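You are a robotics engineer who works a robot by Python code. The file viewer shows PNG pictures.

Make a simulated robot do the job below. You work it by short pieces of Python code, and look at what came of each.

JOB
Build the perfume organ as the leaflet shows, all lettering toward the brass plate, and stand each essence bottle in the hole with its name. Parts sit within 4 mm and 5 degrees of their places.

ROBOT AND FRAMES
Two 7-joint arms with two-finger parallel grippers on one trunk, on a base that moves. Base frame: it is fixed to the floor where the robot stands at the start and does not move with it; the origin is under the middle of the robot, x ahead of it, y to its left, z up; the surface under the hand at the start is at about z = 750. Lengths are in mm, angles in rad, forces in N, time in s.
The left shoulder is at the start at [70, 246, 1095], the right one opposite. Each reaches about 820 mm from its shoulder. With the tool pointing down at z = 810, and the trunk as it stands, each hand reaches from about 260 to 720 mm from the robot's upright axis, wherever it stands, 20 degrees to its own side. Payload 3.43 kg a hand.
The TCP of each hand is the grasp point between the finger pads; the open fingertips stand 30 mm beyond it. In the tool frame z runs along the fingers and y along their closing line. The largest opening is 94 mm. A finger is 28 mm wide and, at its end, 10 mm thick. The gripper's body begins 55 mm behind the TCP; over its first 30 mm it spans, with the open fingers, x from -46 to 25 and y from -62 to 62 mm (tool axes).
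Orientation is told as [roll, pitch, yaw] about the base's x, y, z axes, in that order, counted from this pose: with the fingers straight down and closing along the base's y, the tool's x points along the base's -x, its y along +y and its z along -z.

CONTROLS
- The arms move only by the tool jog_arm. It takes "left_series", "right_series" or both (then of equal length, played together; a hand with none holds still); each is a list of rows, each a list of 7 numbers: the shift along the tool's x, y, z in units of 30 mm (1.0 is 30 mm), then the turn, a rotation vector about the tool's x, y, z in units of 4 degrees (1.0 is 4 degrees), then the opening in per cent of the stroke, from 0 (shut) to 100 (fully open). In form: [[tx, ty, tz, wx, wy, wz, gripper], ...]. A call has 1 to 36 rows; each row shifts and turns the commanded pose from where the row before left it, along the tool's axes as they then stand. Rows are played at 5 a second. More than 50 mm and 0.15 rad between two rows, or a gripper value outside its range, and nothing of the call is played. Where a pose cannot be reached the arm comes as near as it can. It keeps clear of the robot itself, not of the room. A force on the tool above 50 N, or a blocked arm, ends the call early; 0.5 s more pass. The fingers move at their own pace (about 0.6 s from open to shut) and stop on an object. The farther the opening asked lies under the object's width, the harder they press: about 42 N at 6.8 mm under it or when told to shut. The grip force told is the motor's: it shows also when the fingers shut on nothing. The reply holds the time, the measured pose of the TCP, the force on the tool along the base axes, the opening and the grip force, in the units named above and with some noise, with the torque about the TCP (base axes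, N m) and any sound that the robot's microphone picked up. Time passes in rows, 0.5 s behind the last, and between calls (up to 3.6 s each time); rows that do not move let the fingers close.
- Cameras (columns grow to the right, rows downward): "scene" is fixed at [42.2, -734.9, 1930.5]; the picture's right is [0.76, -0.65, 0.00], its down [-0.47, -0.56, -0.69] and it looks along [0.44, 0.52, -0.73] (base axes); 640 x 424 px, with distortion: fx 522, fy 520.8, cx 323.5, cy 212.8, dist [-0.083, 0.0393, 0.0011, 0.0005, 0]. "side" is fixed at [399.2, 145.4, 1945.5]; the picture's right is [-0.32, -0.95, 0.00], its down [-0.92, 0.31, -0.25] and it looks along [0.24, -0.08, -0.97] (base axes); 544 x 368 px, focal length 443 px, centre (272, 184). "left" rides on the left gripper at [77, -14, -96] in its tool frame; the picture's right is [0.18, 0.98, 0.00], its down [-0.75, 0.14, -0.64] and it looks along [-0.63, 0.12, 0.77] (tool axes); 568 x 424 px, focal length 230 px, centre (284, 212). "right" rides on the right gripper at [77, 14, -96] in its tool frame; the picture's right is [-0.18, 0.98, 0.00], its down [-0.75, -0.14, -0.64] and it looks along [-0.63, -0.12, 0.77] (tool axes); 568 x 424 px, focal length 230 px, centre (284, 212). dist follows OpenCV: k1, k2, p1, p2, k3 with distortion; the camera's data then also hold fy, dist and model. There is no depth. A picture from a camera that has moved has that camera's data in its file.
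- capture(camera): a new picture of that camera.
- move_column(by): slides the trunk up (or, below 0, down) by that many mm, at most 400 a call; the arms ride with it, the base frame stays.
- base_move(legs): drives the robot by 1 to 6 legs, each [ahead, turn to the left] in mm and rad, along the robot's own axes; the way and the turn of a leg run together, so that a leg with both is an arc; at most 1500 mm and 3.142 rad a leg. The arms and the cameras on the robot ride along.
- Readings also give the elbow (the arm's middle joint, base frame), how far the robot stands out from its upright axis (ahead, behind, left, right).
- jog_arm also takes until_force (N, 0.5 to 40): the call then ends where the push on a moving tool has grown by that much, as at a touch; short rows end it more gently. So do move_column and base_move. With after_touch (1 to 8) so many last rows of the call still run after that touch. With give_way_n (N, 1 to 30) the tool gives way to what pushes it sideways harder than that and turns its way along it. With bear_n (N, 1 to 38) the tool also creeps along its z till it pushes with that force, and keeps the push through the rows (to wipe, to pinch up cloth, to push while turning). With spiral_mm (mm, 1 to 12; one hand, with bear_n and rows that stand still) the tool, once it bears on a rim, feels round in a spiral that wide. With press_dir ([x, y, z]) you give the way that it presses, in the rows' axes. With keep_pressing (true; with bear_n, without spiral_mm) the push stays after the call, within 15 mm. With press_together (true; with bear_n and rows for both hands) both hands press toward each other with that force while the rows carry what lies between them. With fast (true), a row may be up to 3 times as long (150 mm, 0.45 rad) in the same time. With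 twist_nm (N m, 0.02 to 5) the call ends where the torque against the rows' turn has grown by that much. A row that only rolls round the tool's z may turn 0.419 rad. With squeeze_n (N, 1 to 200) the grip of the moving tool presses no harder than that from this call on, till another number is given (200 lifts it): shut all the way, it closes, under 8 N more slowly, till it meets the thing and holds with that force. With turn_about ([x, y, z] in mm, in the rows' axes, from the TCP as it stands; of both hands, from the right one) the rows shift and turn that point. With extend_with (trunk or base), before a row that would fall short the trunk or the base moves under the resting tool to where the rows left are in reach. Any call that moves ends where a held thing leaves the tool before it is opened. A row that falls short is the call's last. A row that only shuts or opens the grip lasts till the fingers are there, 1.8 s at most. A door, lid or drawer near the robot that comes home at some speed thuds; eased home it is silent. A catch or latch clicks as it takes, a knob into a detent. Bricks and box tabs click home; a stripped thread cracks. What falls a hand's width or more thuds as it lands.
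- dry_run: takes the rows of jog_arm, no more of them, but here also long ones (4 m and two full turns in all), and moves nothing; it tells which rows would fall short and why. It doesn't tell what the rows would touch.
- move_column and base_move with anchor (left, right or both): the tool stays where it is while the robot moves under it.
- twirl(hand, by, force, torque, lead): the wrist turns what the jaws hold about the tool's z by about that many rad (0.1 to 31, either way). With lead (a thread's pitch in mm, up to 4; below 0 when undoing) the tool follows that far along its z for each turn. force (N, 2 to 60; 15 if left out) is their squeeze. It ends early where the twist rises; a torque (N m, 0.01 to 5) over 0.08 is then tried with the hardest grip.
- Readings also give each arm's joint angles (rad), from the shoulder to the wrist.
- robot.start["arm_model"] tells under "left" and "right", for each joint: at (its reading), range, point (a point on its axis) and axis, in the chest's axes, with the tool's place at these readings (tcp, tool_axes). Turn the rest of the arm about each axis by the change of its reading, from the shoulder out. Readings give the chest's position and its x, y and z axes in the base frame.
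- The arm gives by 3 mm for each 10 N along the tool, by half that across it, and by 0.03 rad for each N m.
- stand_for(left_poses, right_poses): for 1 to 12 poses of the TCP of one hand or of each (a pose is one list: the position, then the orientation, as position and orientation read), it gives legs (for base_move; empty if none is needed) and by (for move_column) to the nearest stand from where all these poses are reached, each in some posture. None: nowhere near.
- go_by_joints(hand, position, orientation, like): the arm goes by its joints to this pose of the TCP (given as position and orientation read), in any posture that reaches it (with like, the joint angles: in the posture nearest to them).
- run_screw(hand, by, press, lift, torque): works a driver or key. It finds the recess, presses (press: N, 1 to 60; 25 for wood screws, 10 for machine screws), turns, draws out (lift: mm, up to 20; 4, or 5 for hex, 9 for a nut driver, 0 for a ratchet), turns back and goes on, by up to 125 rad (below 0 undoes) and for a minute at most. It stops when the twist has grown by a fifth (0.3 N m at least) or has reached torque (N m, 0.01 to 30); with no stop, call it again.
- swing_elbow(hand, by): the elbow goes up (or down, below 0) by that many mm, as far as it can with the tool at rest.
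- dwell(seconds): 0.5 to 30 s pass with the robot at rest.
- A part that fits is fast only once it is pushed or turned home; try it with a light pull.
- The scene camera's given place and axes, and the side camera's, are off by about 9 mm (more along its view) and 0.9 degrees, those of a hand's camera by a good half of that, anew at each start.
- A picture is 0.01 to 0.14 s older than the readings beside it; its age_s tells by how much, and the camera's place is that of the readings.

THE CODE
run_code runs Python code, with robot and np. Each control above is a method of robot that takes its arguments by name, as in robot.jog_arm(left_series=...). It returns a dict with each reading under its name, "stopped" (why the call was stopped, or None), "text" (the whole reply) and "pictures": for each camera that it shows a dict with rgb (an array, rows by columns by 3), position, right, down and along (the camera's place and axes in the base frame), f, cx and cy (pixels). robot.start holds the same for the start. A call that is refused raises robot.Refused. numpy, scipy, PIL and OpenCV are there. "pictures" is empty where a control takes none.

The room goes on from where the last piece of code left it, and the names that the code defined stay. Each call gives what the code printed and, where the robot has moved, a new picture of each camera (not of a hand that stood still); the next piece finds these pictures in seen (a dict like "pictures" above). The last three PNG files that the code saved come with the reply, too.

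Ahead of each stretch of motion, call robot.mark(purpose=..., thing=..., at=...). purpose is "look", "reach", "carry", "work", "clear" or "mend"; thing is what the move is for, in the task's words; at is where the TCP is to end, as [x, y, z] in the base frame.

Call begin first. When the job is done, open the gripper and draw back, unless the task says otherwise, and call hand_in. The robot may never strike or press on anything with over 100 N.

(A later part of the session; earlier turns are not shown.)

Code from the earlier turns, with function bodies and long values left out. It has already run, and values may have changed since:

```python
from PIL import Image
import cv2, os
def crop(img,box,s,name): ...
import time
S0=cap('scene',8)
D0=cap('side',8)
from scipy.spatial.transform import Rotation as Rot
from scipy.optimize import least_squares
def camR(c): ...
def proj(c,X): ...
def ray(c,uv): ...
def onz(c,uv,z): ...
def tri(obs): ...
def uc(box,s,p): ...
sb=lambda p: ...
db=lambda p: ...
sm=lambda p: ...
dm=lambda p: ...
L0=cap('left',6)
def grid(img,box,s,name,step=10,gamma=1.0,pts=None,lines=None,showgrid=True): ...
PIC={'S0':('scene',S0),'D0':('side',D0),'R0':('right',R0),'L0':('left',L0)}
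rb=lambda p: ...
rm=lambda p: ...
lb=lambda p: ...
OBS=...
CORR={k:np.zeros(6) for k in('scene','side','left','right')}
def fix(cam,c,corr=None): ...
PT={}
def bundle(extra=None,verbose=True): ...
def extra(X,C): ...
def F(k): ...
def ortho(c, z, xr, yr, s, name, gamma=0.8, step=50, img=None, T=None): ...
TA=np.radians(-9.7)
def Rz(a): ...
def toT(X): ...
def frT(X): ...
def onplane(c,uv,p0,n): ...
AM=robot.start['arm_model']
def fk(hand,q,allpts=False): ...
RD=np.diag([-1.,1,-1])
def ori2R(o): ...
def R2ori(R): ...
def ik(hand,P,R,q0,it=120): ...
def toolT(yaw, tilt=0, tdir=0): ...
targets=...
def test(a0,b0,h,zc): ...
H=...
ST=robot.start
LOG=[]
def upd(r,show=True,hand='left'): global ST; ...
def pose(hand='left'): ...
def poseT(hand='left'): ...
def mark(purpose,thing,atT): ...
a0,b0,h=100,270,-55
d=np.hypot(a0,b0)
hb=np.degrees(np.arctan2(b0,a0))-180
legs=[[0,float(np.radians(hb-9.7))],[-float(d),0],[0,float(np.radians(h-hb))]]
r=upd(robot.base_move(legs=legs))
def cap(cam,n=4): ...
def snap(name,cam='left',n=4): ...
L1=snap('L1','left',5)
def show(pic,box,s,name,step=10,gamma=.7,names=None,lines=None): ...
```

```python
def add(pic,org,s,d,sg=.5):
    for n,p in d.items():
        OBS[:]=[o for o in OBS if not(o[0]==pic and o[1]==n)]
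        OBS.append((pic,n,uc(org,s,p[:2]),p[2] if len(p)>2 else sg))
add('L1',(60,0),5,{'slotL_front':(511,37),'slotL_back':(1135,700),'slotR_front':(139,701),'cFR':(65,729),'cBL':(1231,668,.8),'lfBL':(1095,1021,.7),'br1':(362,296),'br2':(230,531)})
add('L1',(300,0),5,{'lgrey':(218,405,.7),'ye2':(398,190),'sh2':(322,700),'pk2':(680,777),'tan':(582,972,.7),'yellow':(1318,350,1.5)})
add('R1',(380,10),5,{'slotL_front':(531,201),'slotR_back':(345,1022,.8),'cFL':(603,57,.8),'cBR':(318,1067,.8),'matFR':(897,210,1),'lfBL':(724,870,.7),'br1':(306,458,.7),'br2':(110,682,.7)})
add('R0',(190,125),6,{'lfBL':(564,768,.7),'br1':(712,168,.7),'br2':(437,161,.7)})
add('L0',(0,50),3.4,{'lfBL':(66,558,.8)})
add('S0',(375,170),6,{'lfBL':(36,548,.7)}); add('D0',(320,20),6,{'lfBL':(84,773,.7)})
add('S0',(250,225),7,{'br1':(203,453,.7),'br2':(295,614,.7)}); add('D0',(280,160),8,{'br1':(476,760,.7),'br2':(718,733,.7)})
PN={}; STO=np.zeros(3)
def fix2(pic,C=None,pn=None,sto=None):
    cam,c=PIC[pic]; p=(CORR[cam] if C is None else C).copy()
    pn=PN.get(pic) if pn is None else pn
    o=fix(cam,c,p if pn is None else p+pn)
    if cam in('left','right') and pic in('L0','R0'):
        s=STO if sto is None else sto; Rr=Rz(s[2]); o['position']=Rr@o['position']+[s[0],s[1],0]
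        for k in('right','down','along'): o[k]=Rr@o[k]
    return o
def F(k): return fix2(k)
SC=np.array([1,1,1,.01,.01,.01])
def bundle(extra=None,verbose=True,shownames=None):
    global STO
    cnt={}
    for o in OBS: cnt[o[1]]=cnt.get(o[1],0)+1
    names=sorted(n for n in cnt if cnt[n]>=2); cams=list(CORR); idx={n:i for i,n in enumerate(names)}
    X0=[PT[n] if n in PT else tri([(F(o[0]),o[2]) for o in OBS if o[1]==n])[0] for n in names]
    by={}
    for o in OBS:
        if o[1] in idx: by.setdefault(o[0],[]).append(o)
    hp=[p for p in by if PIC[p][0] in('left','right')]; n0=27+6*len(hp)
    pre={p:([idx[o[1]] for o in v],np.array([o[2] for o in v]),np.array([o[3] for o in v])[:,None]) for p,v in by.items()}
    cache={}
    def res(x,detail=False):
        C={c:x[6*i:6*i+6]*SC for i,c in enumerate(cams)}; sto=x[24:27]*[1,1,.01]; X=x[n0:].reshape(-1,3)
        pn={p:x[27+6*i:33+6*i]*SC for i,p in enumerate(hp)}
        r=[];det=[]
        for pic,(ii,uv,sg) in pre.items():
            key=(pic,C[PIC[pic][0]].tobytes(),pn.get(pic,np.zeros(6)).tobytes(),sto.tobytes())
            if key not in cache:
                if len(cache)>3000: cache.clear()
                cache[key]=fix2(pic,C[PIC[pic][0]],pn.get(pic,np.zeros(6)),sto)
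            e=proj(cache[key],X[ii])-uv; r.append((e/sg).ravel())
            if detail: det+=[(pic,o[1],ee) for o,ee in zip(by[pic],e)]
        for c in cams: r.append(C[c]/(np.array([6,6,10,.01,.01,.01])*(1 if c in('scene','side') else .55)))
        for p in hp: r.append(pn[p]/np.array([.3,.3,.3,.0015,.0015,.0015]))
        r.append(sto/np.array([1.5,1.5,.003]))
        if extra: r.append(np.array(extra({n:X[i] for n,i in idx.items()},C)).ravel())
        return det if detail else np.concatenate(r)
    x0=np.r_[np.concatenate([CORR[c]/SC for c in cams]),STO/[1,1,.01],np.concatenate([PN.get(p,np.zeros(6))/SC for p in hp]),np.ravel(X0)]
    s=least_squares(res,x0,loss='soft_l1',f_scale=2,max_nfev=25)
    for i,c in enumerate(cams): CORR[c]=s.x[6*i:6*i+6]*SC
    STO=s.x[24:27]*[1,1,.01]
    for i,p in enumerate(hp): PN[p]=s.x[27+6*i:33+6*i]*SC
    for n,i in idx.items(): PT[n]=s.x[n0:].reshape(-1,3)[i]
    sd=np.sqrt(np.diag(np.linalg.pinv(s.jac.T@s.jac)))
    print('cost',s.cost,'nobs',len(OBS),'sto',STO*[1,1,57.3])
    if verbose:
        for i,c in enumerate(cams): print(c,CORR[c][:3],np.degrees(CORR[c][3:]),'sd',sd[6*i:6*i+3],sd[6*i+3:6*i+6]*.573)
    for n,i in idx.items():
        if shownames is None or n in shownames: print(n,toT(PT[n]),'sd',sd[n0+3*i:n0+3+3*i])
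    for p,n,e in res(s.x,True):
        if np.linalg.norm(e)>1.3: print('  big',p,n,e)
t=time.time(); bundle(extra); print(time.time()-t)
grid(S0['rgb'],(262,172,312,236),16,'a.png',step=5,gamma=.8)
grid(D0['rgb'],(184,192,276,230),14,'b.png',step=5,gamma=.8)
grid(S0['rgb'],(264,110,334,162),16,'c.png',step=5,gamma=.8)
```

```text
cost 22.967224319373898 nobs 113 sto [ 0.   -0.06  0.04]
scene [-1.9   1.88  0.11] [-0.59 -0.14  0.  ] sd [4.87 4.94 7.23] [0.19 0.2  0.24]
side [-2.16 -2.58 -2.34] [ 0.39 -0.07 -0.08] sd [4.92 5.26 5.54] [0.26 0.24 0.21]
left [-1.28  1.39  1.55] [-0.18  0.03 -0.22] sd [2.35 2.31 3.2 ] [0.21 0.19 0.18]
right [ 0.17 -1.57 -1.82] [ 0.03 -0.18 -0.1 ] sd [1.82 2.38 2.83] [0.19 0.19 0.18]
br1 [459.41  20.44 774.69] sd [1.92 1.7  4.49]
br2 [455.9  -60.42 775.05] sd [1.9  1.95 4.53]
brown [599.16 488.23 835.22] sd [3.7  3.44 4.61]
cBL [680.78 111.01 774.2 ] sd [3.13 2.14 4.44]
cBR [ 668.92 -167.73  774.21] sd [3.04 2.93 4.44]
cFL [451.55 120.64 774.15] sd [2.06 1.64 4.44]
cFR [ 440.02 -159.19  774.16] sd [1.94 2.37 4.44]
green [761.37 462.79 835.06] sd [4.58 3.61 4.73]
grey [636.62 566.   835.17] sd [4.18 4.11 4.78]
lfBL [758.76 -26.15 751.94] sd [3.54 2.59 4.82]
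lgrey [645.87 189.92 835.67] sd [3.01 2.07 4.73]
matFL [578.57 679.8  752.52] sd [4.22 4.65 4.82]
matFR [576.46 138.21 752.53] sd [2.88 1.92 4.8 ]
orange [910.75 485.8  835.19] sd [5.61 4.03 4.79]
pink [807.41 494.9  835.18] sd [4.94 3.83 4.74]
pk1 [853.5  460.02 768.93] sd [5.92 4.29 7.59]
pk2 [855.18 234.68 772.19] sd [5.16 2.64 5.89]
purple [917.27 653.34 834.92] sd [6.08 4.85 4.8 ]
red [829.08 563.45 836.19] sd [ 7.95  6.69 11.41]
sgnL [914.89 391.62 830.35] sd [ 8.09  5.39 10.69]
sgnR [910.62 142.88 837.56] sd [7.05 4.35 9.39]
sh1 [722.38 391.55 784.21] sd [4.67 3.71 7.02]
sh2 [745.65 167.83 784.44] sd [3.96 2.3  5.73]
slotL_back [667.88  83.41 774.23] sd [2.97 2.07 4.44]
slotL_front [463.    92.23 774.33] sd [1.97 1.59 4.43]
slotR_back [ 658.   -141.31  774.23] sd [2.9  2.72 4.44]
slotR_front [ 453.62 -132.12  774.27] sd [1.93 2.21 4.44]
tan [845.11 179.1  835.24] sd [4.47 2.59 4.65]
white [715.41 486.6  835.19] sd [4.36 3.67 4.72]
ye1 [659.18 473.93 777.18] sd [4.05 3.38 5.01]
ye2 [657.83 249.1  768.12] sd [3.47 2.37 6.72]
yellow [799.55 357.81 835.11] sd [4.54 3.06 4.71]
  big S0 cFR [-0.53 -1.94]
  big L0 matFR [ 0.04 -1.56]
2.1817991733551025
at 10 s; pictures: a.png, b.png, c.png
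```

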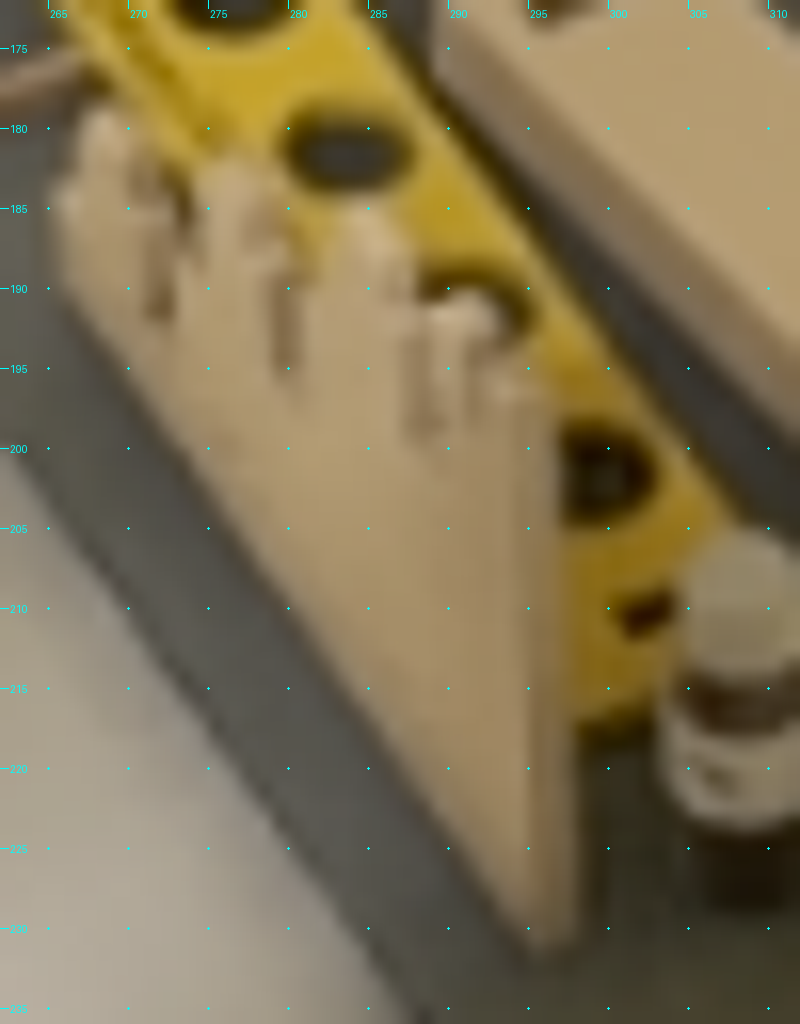

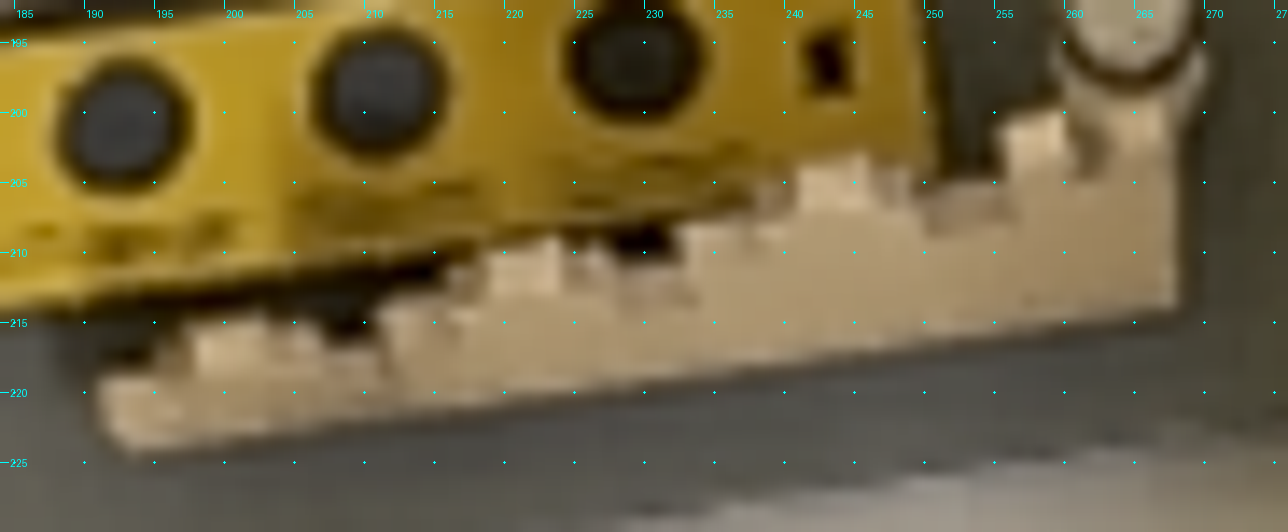

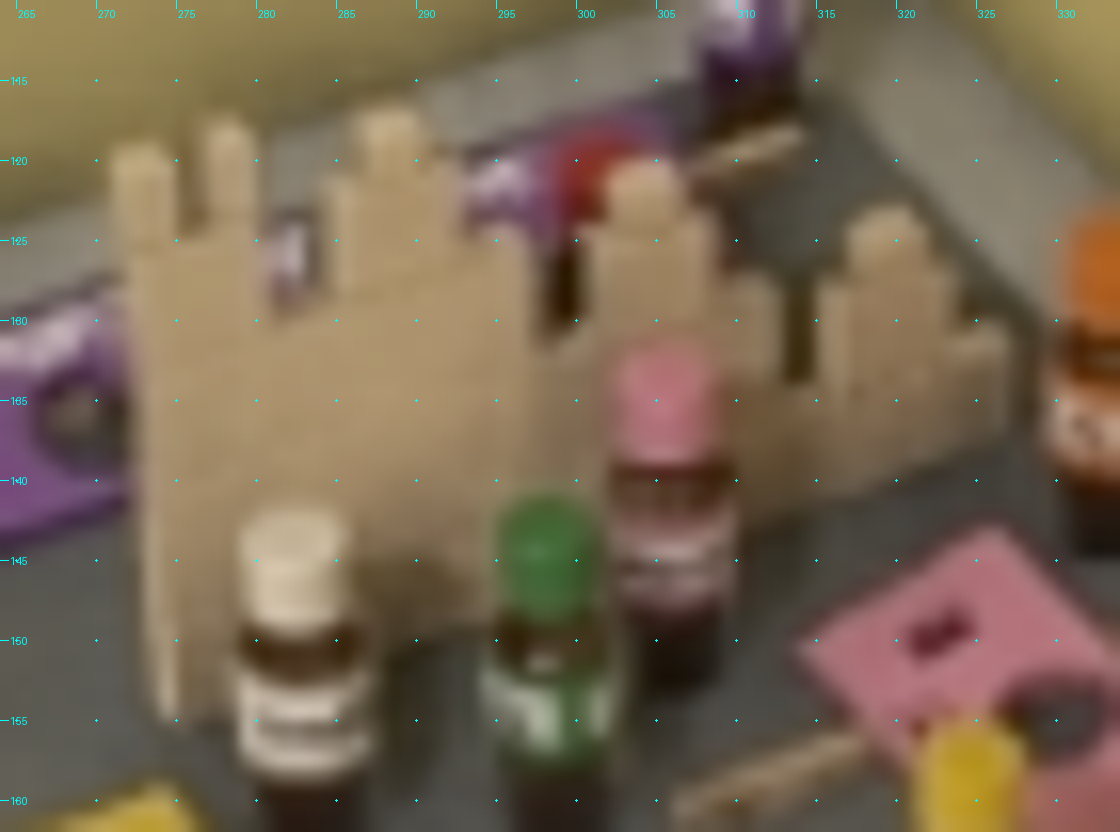

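```python
zm=753
for n,o in {'A_FR':[('S0',(295.2,231.6)),('D0',(268,214))],'A_FL':[('S0',(266,190.5)),('D0',(193,224.5))],'B_F':[('S0',(274.7,155.4)),('D0',dm((403,557)))],'B_B':[('S0',(327.2,137.6)),('D0',dm((386,215)))]}.items():
    print(n,[toT(onz(F(p),uv,zm)) for p,uv in o])
def rect(pic,O,U,V,ur,vr,s,name,step=10,gamma=.75,lines=None):
    # plane through O (table frame) with axes U (right), V (up)
    from PIL import ImageDraw
    c=F(pic); W=int((ur[1]-ur[0])*s);H=int((vr[1]-vr[0])*s)
    uu,vv=np.meshgrid(ur[0]+(np.arange(W)+.5)/s,vr[1]-(np.arange(H)+.5)/s)
    Q=frT(np.asarray(O,float)+uu.reshape(-1,1)*np.asarray(U,float)+vv.reshape(-1,1)*np.asarray(V,float))
    uv=proj(c,Q)-.5; uv[((Q-c['position'])@c['along'])<=0]=-10
    o=cv2.remap(c.get('f32',c['rgb']).astype(np.float32),uv[:,0].reshape(H,W).astype(np.float32),uv[:,1].reshape(H,W).astype(np.float32),cv2.INTER_CUBIC)
    if name is None: return o
    im=Image.fromarray((255*(np.clip(o,0,255)/255)**gamma).astype(np.uint8)); d=ImageDraw.Draw(im)
    us=range(int(np.ceil(ur[0]/step))*step,int(ur[1]),step); vs=range(int(np.ceil(vr[0]/step))*step,int(vr[1]),step)
    for i,u in enumerate(us):
        x=(u-ur[0])*s
        if step*s>28 or i%2==0: d.text((x-6,2),str(u),fill=(0,255,255))
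        for v in vs:
            y=(vr[1]-v)*s; d.point([(x,y),(x+1,y),(x-1,y),(x,y+1),(x,y-1)],fill=(0,255,255))
    for v in vs: d.text((2,(vr[1]-v)*s-5),str(v),fill=(0,255,255))
    for L in (lines or []): d.line([((p[0]-ur[0])*s,(vr[1]-p[1])*s) for p in L],fill=(255,0,0))
    if name=='ret': return im
    im.save(name)
B0=toT(onz(F('S0'),(274.7,155.4),zm)); B1=toT(onz(F('S0'),(327.2,137.6),zm)); U=(B1-B0)/np.linalg.norm(B1-B0)
rect('S0',B0,U,[0,0,1],(-20,220),(-10,150),5,'a.png')
rect('R0',B0,U,[0,0,1],(-20,220),(-10,150),5,'b.png')
A0=toT(onz(F('S0'),(295.2,231.6),zm)); A1=toT(onz(F('D0'),(193,224.5),zm)); U=(A1-A0)/np.linalg.norm(A1-A0)
rect('S0',A0,U,[0,0,1],(-20,220),(-10,150),5,'c.png')
```

```text
A_FR [array([601.6 , 195.16, 753.  ]), array([601.  , 188.62, 753.  ])]
A_FL [array([603.79, 395.28, 753.  ]), array([603.85, 395.19, 753.  ])]
B_F [array([704.97, 533.57, 753.  ]), array([704.64, 530.21, 753.  ])]
B_B [array([908.51, 524.22, 753.  ]), array([909.13, 523.79, 753.  ])]
at 10 s; pictures: a.png, b.png, c.png
```

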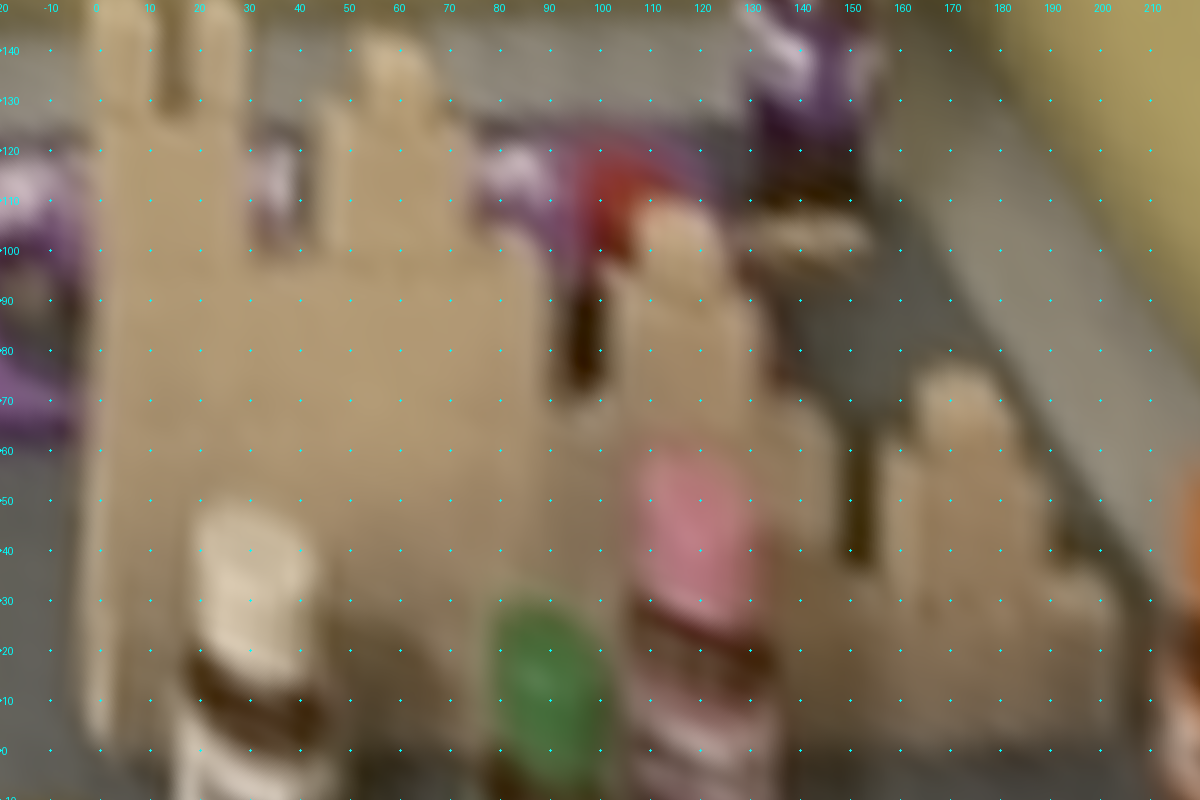

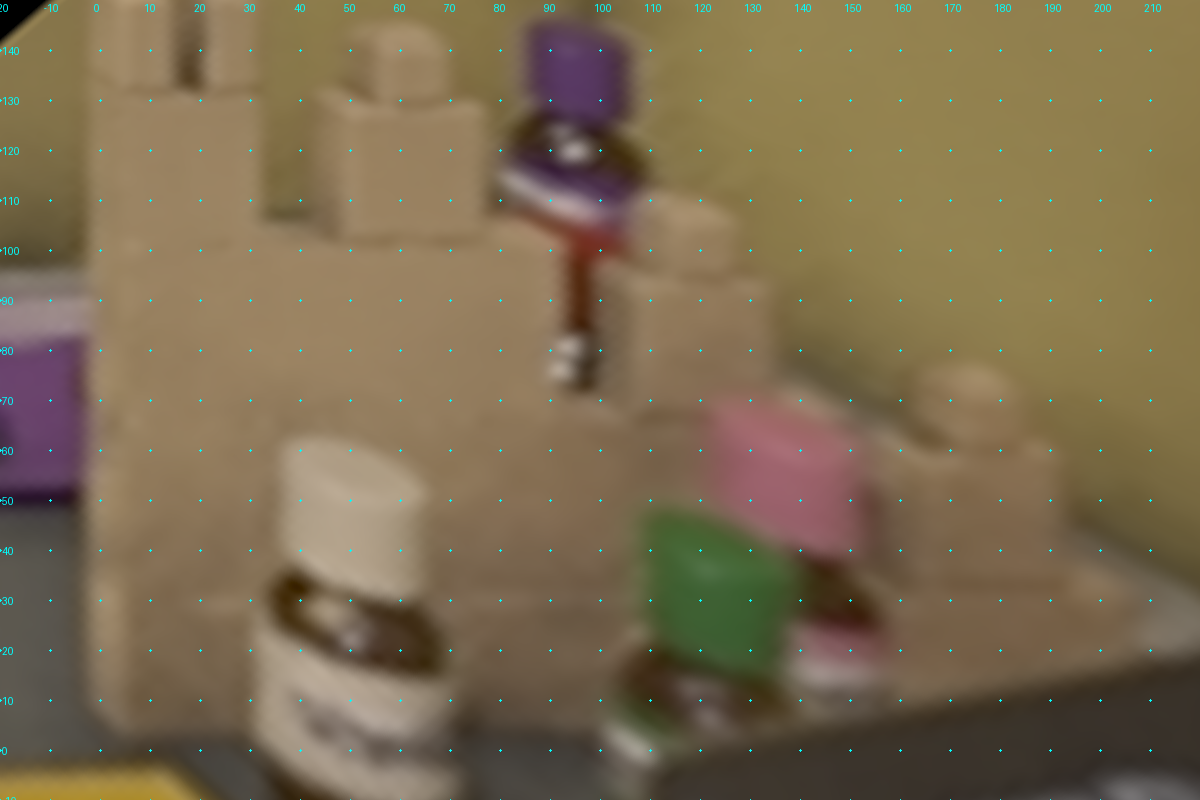

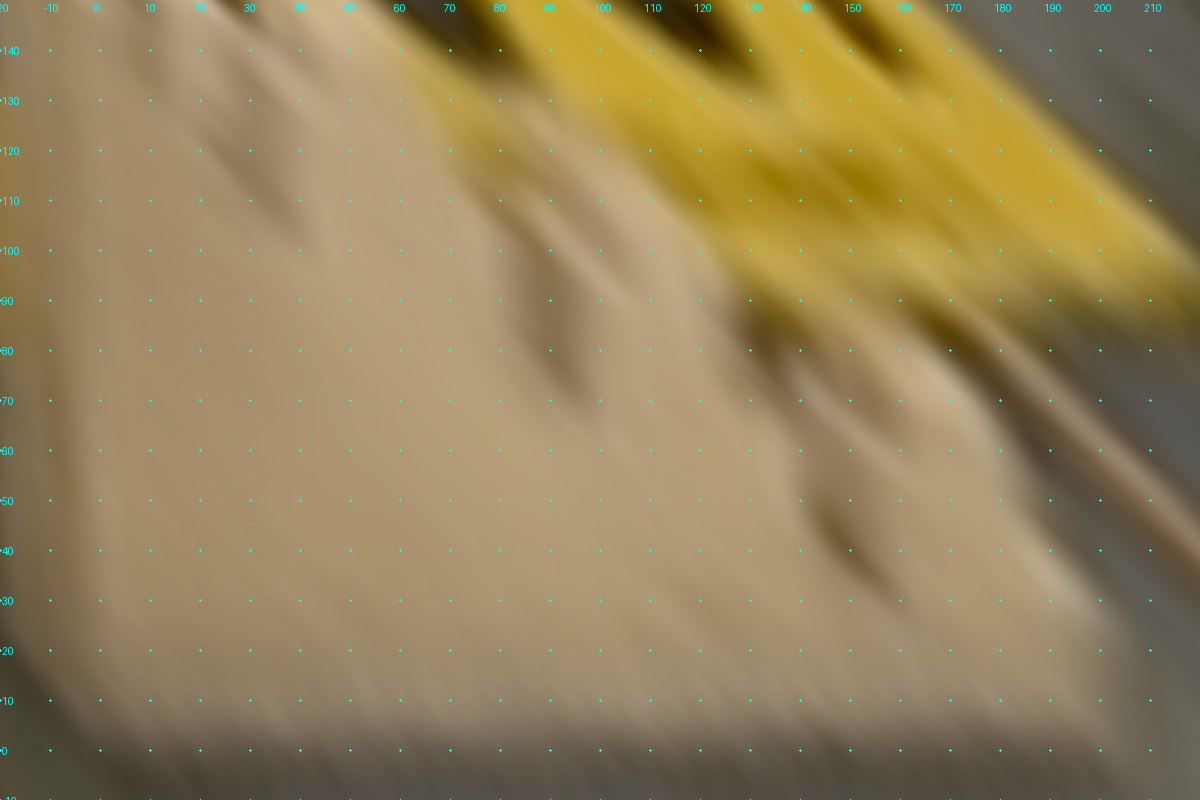

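```python
def toolcam(pic,hand='left'):
    # camera in the tool frame, with mount correction
    c=dict(PIC[pic][1]); s=-1 if hand=='left' else 1
    P=np.array(robot.start[hand+'_position']);R=ori2R(robot.start[hand+'_orientation']); c0=robot.start['pictures'][hand]
    return c,(c0['position']-P)@R,camR(c0)@R
for hnd,pic in(('left','L0'),('right','R0')):
    c,p,Rr=toolcam(pic,hnd); print(p,'\n',Rr*100)
P,R=pose('left'); print((L1['position']-P)@R,camR(L1)@R*100)
def tcam(pic):
    cam,c=PIC[pic]; o=dict(c)
    P=np.array(robot.start[cam+'_position']);R=ori2R(robot.start[cam+'_orientation']); c0=robot.start['pictures'][cam]
    o['position']=(c0['position']-P)@R; o['right'],o['down'],o['along']=camR(c0)@R
    return fix(cam,o)
c=tcam('L0'); Ls=[]
for s in(-1,1):
    Ls.append(proj(c,[[14,s*47,-30],[14,s*47,30],[-14,s*47,30],[-14,s*47,-30]])); Ls.append(proj(c,[[14,s*47,30],[14,s*57,30],[14,s*57,0],[14,s*47,0]]))
grid(L0['rgb'],(60,130,230,320),6,'a.png',lines=Ls,gamma=.7); grid(L0['rgb'],(340,160,510,360),6,'b.png',lines=Ls,gamma=.7)
S1=snap('S1','scene',6)
grid(S1['rgb'],(140,190,230,330),8,'c.png',gamma=.7)
```

```text
[ 75.9  -15.6  -96.79] 
 [[ 18.29  98.31   0.12]
 [-75.48  14.11 -64.05]
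 [-62.99  11.63  76.79]]
[ 73.98  15.25 -95.45] 
 [[-18.61  98.25  -0.08]
 [-75.45 -14.34 -64.06]
 [-62.95 -11.86  76.8 ]]
[ 74.41 -13.68 -96.8 ] [[ 18.31  98.31   0.11]
 [-75.34  14.11 -64.21]
 [-63.13  11.67  76.66]]
at 10 s; pictures: a.png, b.png, c.png
```

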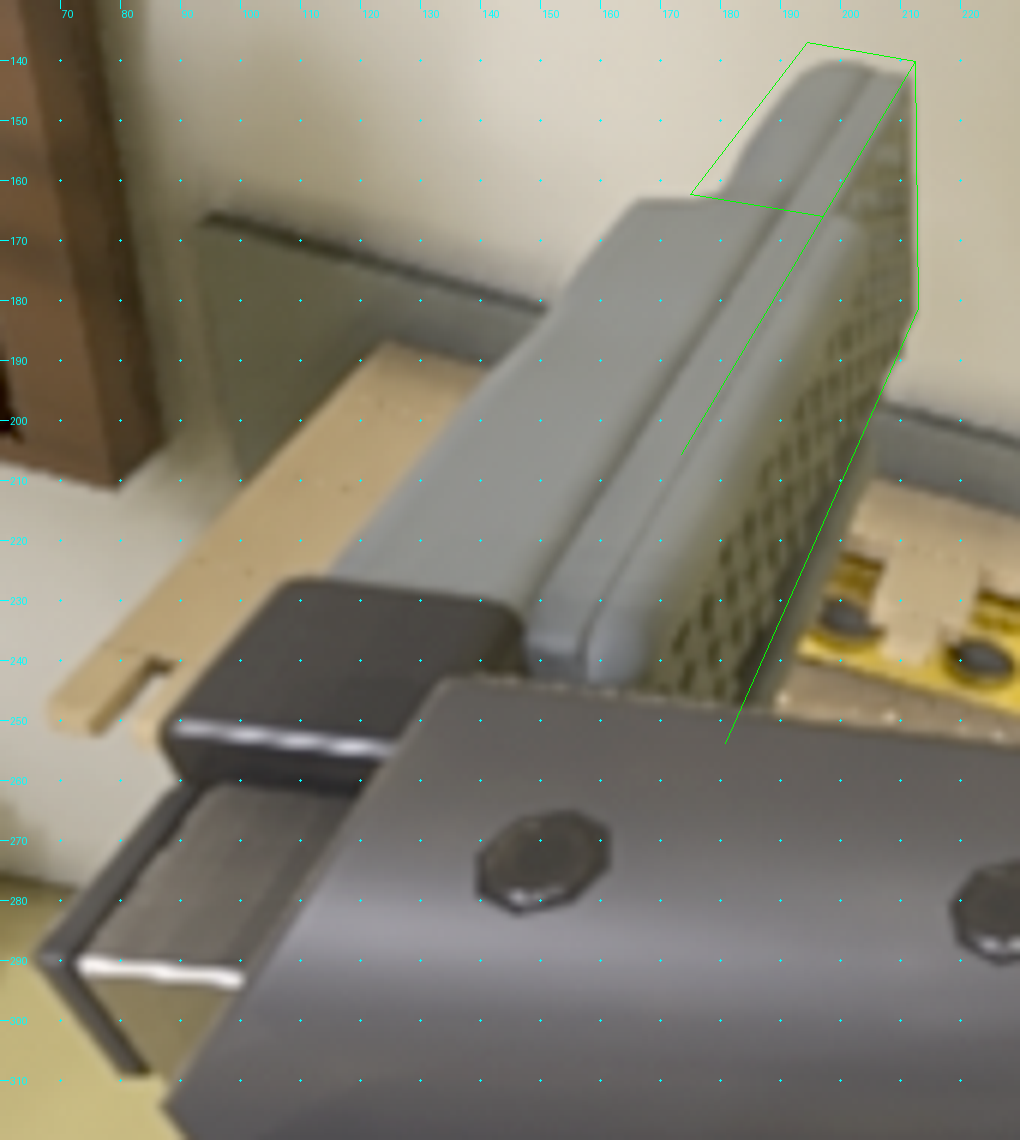

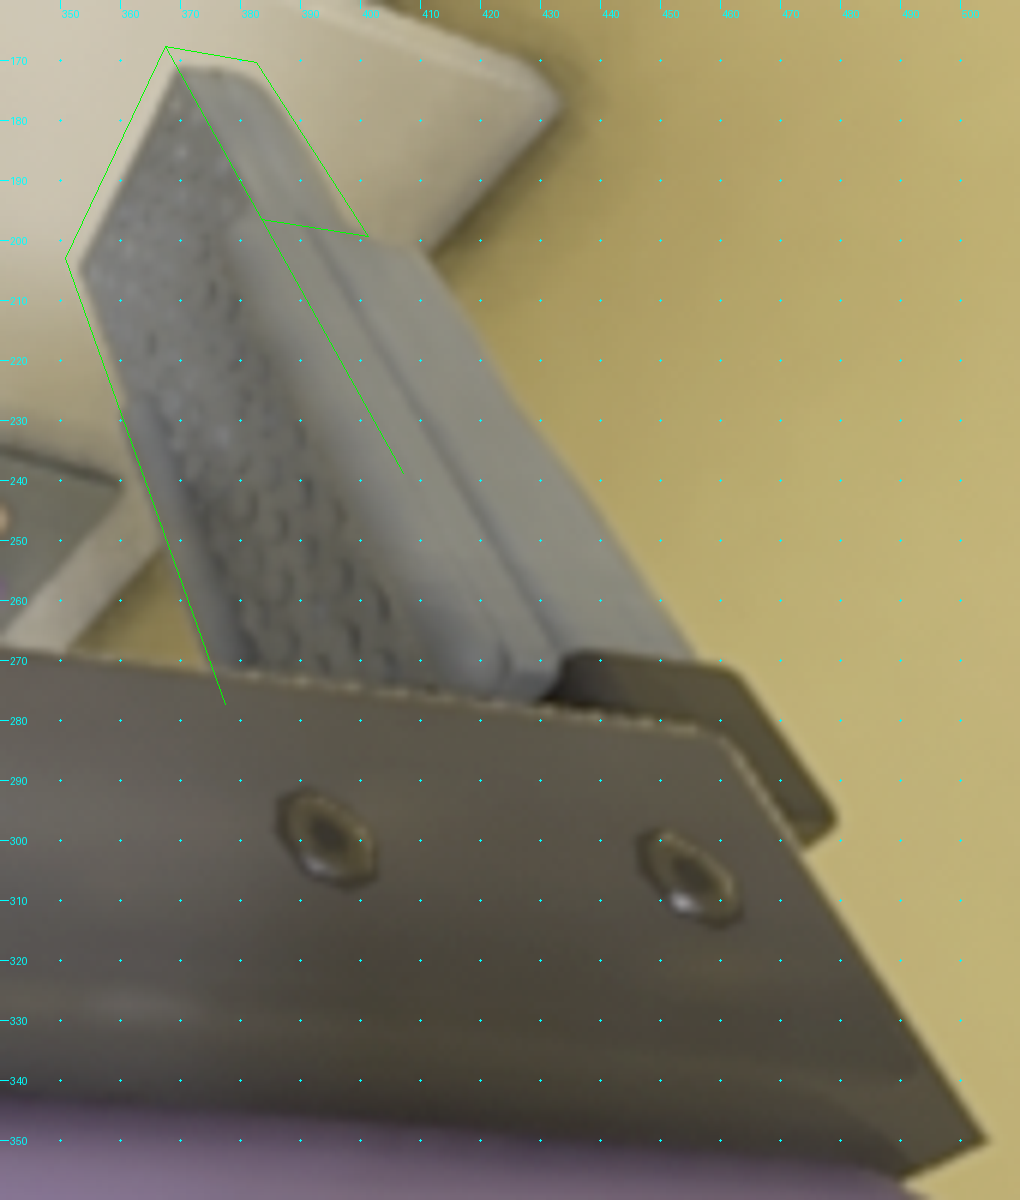

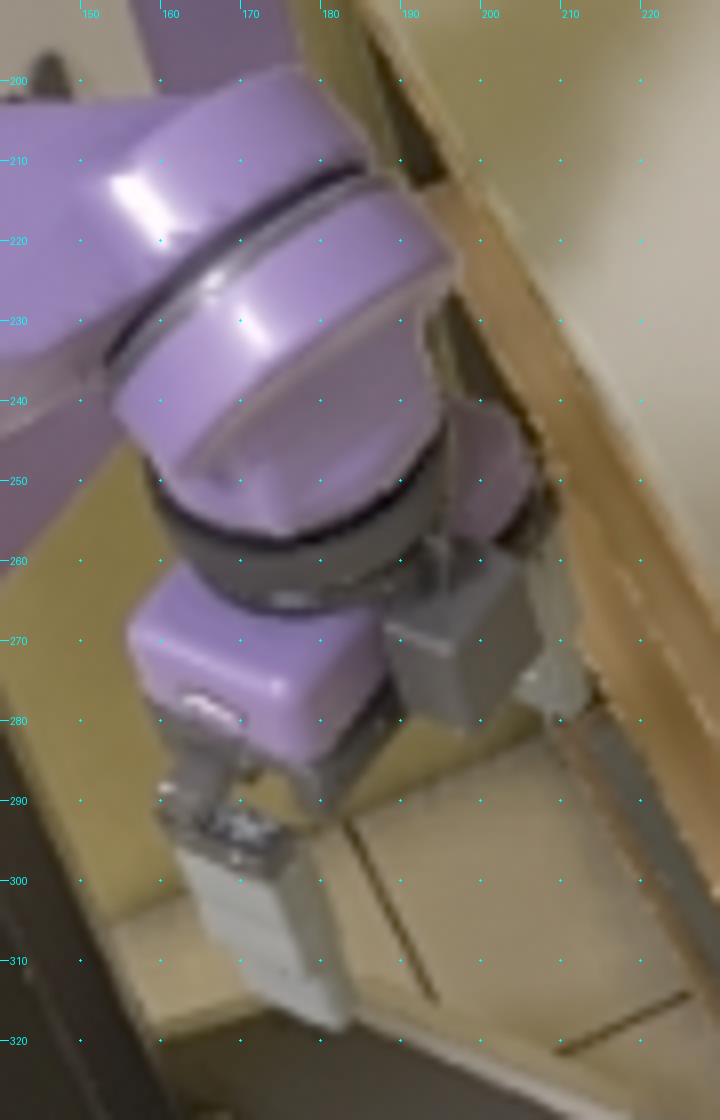

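```python
from scipy.spatial.transform import Slerp
from scipy.ndimage import gaussian_filter1d
GR={'left':100.,'right':100.}
def pc(mm): return float(np.clip(mm/94*100,0,100))
def plan(wps,hand='left',v=36.,w=0.125,blend=25.,start=None,nmin=2,ease=True):
    """wps: list of (P_table,R_table or None,grip_mm or None). returns list of (P,R,grip%)"""
    P0,R0=poseT(hand) if start is None else start
    Ps=[P0];Rs=[R0];Gs=[GR[hand]]
    for wp in wps:
        Ps.append(np.array(wp[0],float)); Rs.append(Rs[-1] if len(wp)<2 or wp[1] is None else wp[1]); Gs.append(Gs[-1] if len(wp)<3 or wp[2] is None else pc(wp[2]))
    cost=[0]
    for i in range(len(Ps)-1):
        cost.append(cost[-1]+max(np.linalg.norm(Ps[i+1]-Ps[i])/v,Rot.from_matrix(Rs[i].T@Rs[i+1]).magnitude()/w,1e-3))
    cost=np.array(cost); T=cost[-1]; M=600; s=np.linspace(0,T,M)
    Pd=np.c_[[np.interp(s,cost,np.array(Ps)[:,k]) for k in range(3)]].T
    Q=Slerp(cost,Rot.from_matrix(np.array(Rs)))(np.clip(s,0,T)).as_quat()
    for i in range(1,M):
        if Q[i]@Q[i-1]<0: Q[i]*=-1
    if len(wps)>1 and blend>0:
        sg=min(blend/v/2/(T/M),M/8); pad=int(4*sg)+1
        def smo(A):
            B=np.r_[2*A[0]-A[pad:0:-1],A,2*A[-1]-A[-2:-pad-2:-1]]; return gaussian_filter1d(B,sg,axis=0)[pad:-pad]
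        Pd=smo(Pd);Q=smo(Q)
    G=np.interp(s,cost,Gs)
    N=max(nmin,int(np.ceil(T+(2 if ease else 0))))
    k=np.arange(N)+.5; sp=np.minimum(1,np.minimum(k,N-k)/2) if ease else np.ones(N); u=np.cumsum(sp)/sp.sum()*(M-1)
    out=[]
    for x in u:
        i=min(int(x),M-2);f=x-i
        out.append((Pd[i]*(1-f)+Pd[i+1]*f,Rot.from_quat(Q[i]*(1-f)+Q[i+1]*f).as_matrix(),G[i]*(1-f)+G[i+1]*f))
    out[-1]=(Ps[-1],Rs[-1],Gs[-1]); return out
def torows(path,hand='left',start=None):
    P,R=poseT(hand) if start is None else start; rows=[]
    for p,r,g in path:
        rows.append([float(x) for x in np.r_[R.T@(p-P)/30,Rot.from_matrix(R.T@r).as_rotvec()/np.radians(4),np.clip(g,0,100)]]); P,R=p,r
    return rows
def dry(wps,hand='left',**k):
    rows=torows(plan(wps,hand,**k),hand)
    if len(rows)>36: rows=torows(plan(wps,hand,v=80,w=.25),hand)
    r=robot.dry_run(**{hand+'_series':rows}); print('dry',len(rows),r['text'] if isinstance(r,dict) else r); return r
def go(wps,hand='left',hold=0,kw=None,**k):
    rows=torows(plan(wps,hand,**k),hand); rows+=[[0]*6+[rows[-1][6]]]*hold
    for i in range(0,len(rows),36):
        r=upd(robot.jog_arm(**{hand+'_series':rows[i:i+36]},**(kw or {})),hand=hand); GR[hand]=rows[i:i+36][-1][6]
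        if hand in r.get('pictures',{}): LOG[-1]['cam']={k:v for k,v in r['pictures'][hand].items() if k!='rgb'}
        if r['stopped']: break
    return r
def camdiff(hand='left'):
    c=ST['pictures'][hand]; P,R=pose(hand); s=-1 if hand=='left' else 1
    Rc=np.array(ST['chest axes']).T; pf,Rf=fk(hand,ST[hand+'_joint angles'])
    print('cam in tool',(c['position']-P)@R,'camoff base',c['position']-(P+R@[77,14*s,-96]),'fk-read',Rc@pf+ST['chest position']-P, 'rot',np.degrees(Rot.from_matrix(R.T@Rc@Rf).as_rotvec()))
wp=[((607,258,965),toolT(-90),44)]
dry(wp)
mark('reach','near side cheek',(607,255,868))
r=go(wp,hold=1); camdiff()
L2=snap('L2'); show('L2',(0,0,568,290),2.6,'a.png',step=20,names=list(PT))
```

```text
dry 7 every row is in reach
t=12.0 stop=None | left T=[607.2  257.49 964.9 ] oriT=[  0.17   0.06 -90.11] F_T=[ 0.51 -0.01 -0.2 ] M_T=[ 0.01  0.02 -0.01] w=44.4 gf=0.0 q=[ 2.97 -0.2  -0.7   2.4   0.62 -0.9  -1.33]
    left joints allow a turn about the tool's z of: [1.571, -0.698]
Traceback (most recent call last):
  File "code14", line 56, in <module>
    r=go(wp,hold=1); camdiff()
                     ~~~~~~~^^
  File "code14", line 50, in camdiff
    c=ST['pictures'][hand]; P,R=pose(hand); s=-1 if hand=='left' else 1
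      ~~~~~~~~~~~~~~^^^^^^
KeyError: 'left'
at 12 s; pictures: scene, left, side
```

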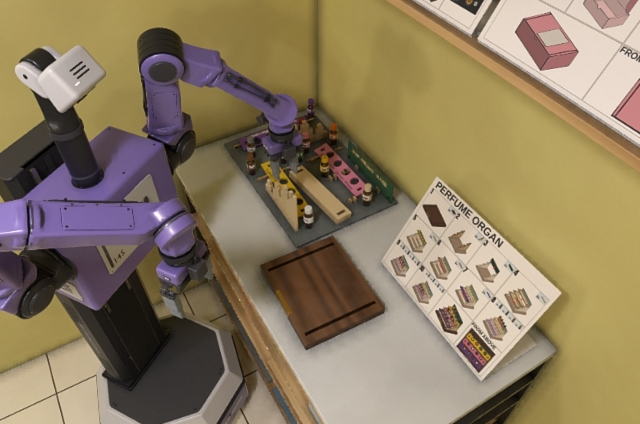

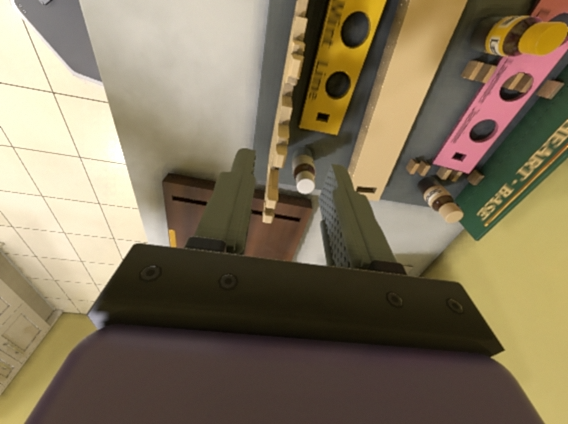

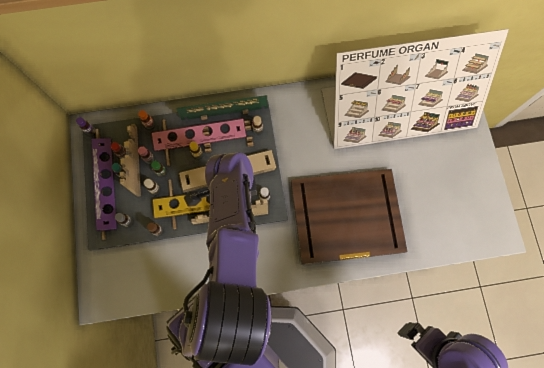

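```python
def camdiff(c,hand='left'):
    P,R=pose(hand); s=-1 if hand=='left' else 1
    Rc=np.array(ST['chest axes']).T; pf,Rf=fk(hand,ST[hand+'_joint angles'])
    print('cam in tool',(c['position']-P)@R,'camoff base',c['position']-(P+R@[77,14*s,-96]),'fk-read',Rc@pf+ST['chest position']-P, 'rot',np.degrees(Rot.from_matrix(R.T@Rc@Rf).as_rotvec()))
    print((camR(c)@R*100).ravel())
L2=snap('L2'); camdiff(L2); camdiff(seen['left'])
print(np.abs(seen['side']['rgb'][165:265,340:415].astype(float)-D0['rgb'][165:265,340:415]).mean())
show('L2',(150,0,400,250),5,'a.png',names=list(PT)); show('L2',(330,0,568,250),5,'b.png',names=list(PT))
```

```text
cam in tool [ 75.24 -14.73 -96.57] camoff base [-1.02 -1.61  0.57] fk-read [1.34 0.13 0.33] rot [-0.15  0.02 -0.1 ]
[ 18.5   98.28  -0.19 -75.44  14.08 -64.11 -62.98  12.01  76.74]
cam in tool [ 75.24 -14.73 -96.57] camoff base [-1.02 -1.61  0.57] fk-read [1.34 0.13 0.33] rot [-0.15  0.02 -0.1 ]
[ 18.5   98.28  -0.19 -75.44  14.08 -64.11 -62.98  12.01  76.74]
25.311644444444443
at 12 s; pictures: a.png, b.png
```

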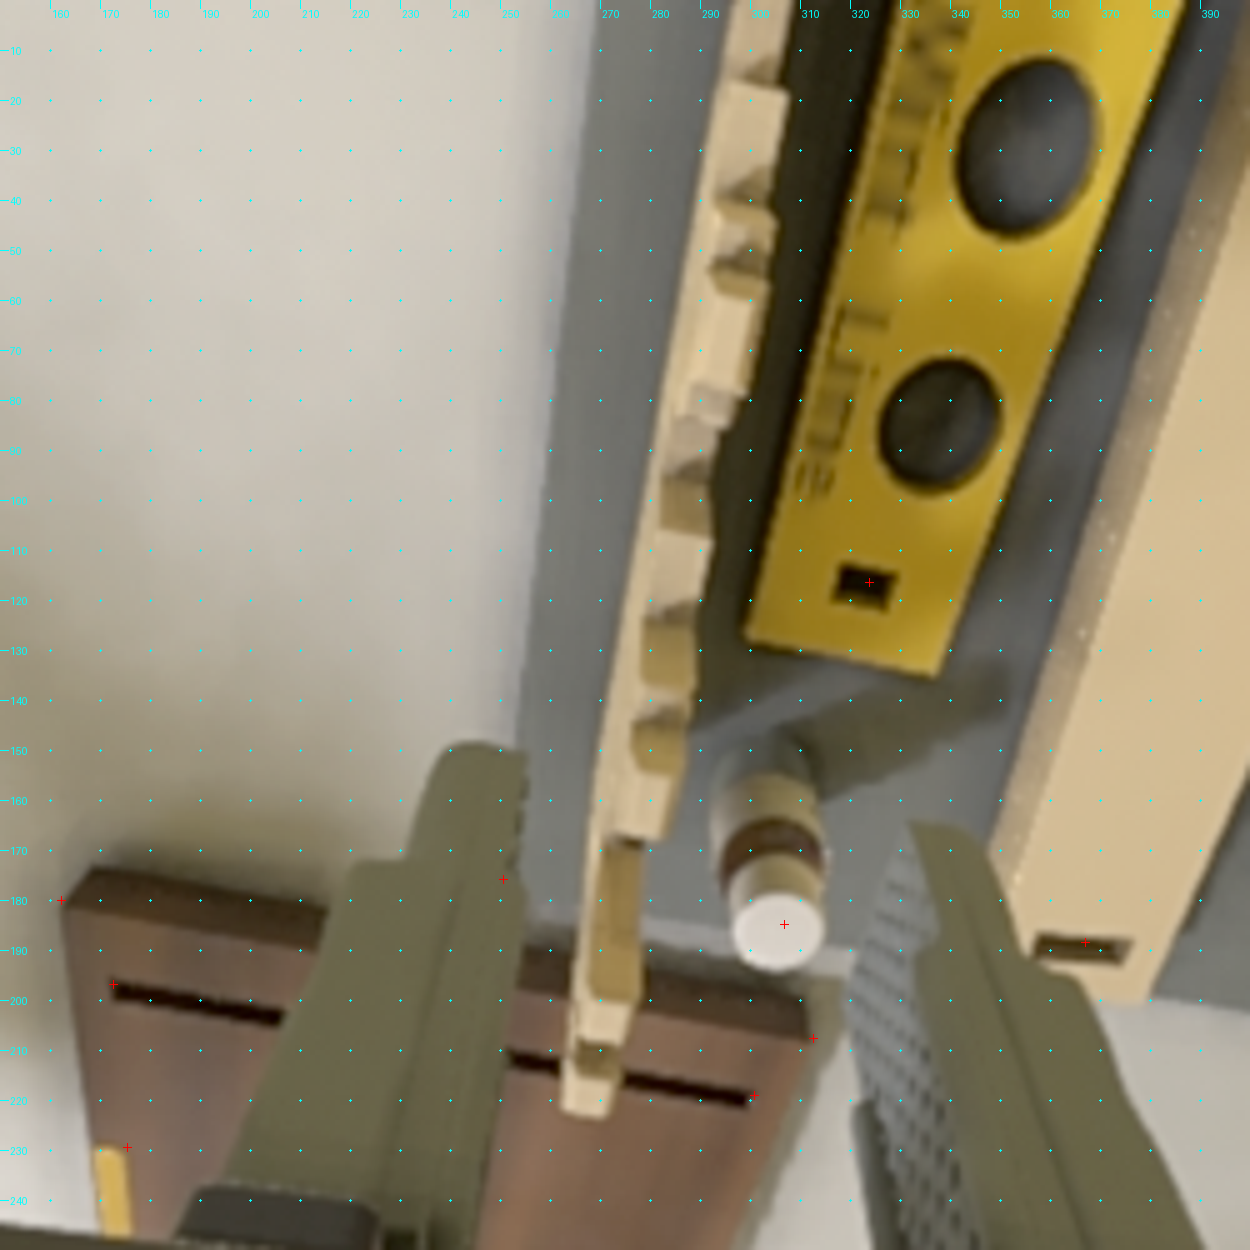

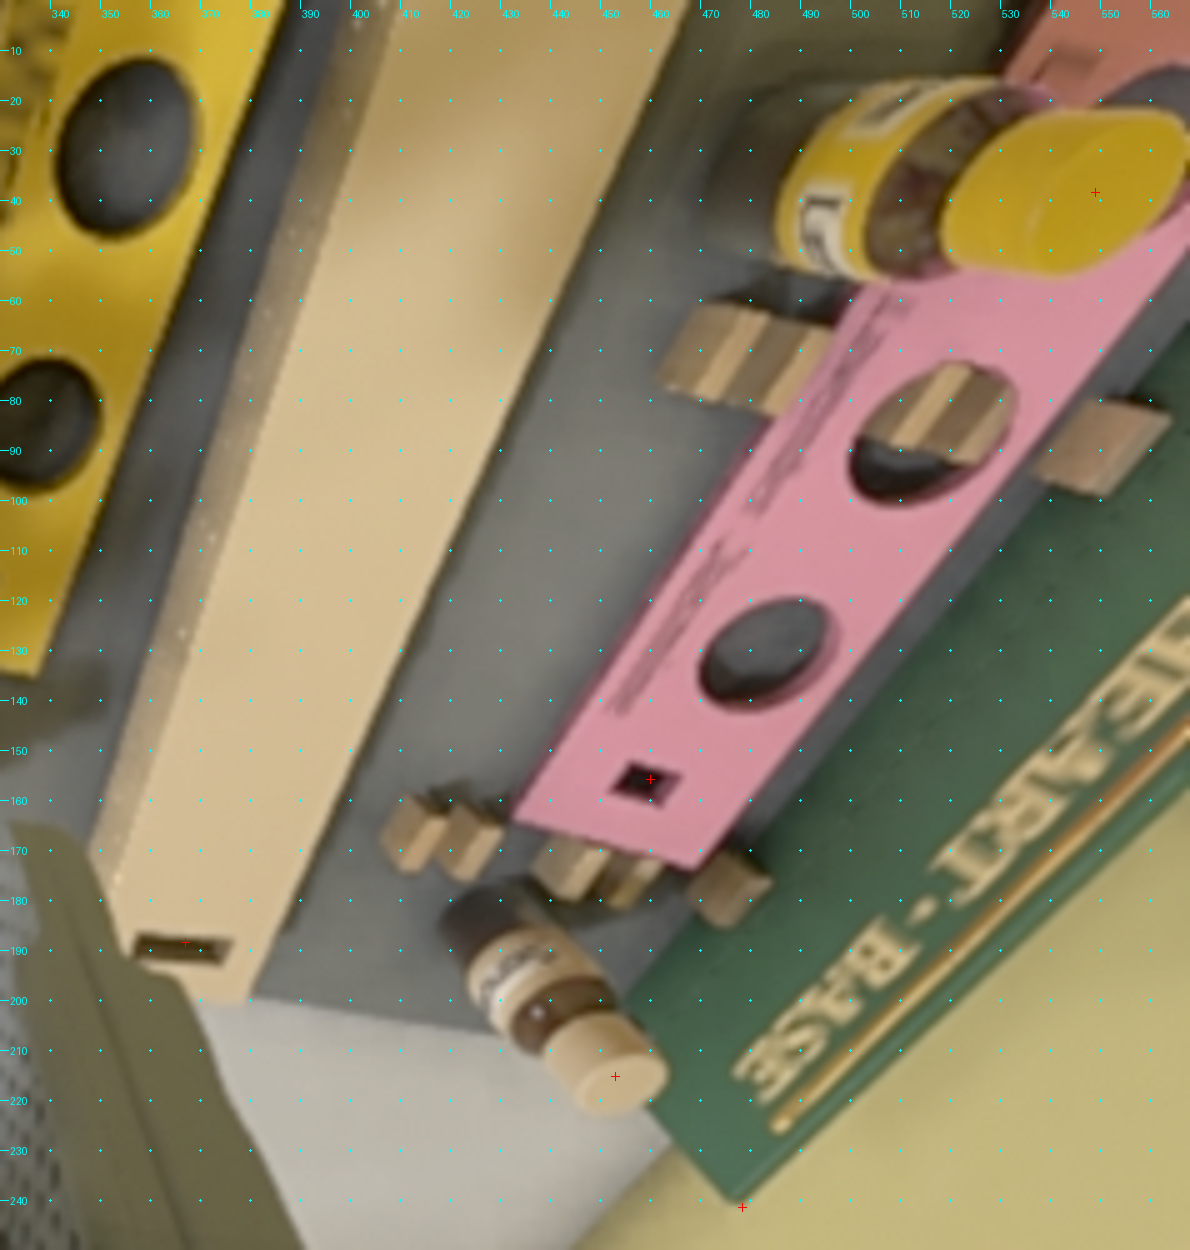

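```python
r=robot.capture(camera='left'); print([k for k in r])
D1=snap('D1','side',4)
a=np.hstack([D0['rgb'][150:280,270:420],D1['rgb'][150:280,270:420]]); grid(a,(0,0,300,130),4.5,'a.png',showgrid=False)
g0=cv2.cvtColor(D0['rgb'],cv2.COLOR_RGB2GRAY).astype(np.float32);g1=cv2.cvtColor(D1['rgb'],cv2.COLOR_RGB2GRAY).astype(np.float32)
for sl in [np.s_[20:150,330:510],np.s_[160:255,285:420],np.s_[100:250,70:170]]: print(cv2.phaseCorrelate(g0[sl],g1[sl]))
print({k:v for k,v in D1.items() if k not in('rgb','f32')})
for i in range(3):
    r=upd(robot.dwell(seconds=0.5),show=False); c=robot.capture(camera='left')['pictures']['left']
    print(r['left_position'],r['left_orientation'],c['position'],c['along']*100,r['chest position'],r['left_ft_force'])
```

```text
['stopped', 'text', 'taken', 'pictures']
((-0.0013685012955306775, 0.4877190509876641), 0.990305837172049)
((0.528175317580093, 0.15350753429388675), 0.6944940037197537)
((-0.03704515918376927, -0.04611667708252298), 0.8955634451548259)
{'position': array([ 399.2,  145.4, 1945.5]), 'right': array([-0.32, -0.95,  0.  ]), 'down': array([-0.92,  0.31, -0.25]), 'along': array([ 0.24, -0.08, -0.97]), 'f': 442.6, 'cx': 272.0, 'cy': 184.0, 'age_s': 0.106, 'spread': array([0., 0., 0.]), 'spreadA': array([0., 0., 0.])}
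[641.8, 151.5, 964.9] [0.003, 0.001, -1.742] [ 639.9  228.  1061.6] [  1.36 -64.05 -76.79] [146.1, 249.5, 1095.1] [-0.4, 0.1, 0.5]
[641.8, 151.5, 964.9] [0.003, 0.001, -1.742] [ 639.8  228.1 1061.6] [  1.36 -64.05 -76.79] [146.1, 249.5, 1095.1] [-0.2, 1.0, 0.5]
[641.8, 151.5, 964.9] [0.003, 0.001, -1.742] [ 639.8  228.1 1061.5] [  1.36 -64.06 -76.78] [146.1, 249.5, 1095.1] [0.2, 0.3, 0.1]
at 14 s; pictures: scene, side, a.png
```

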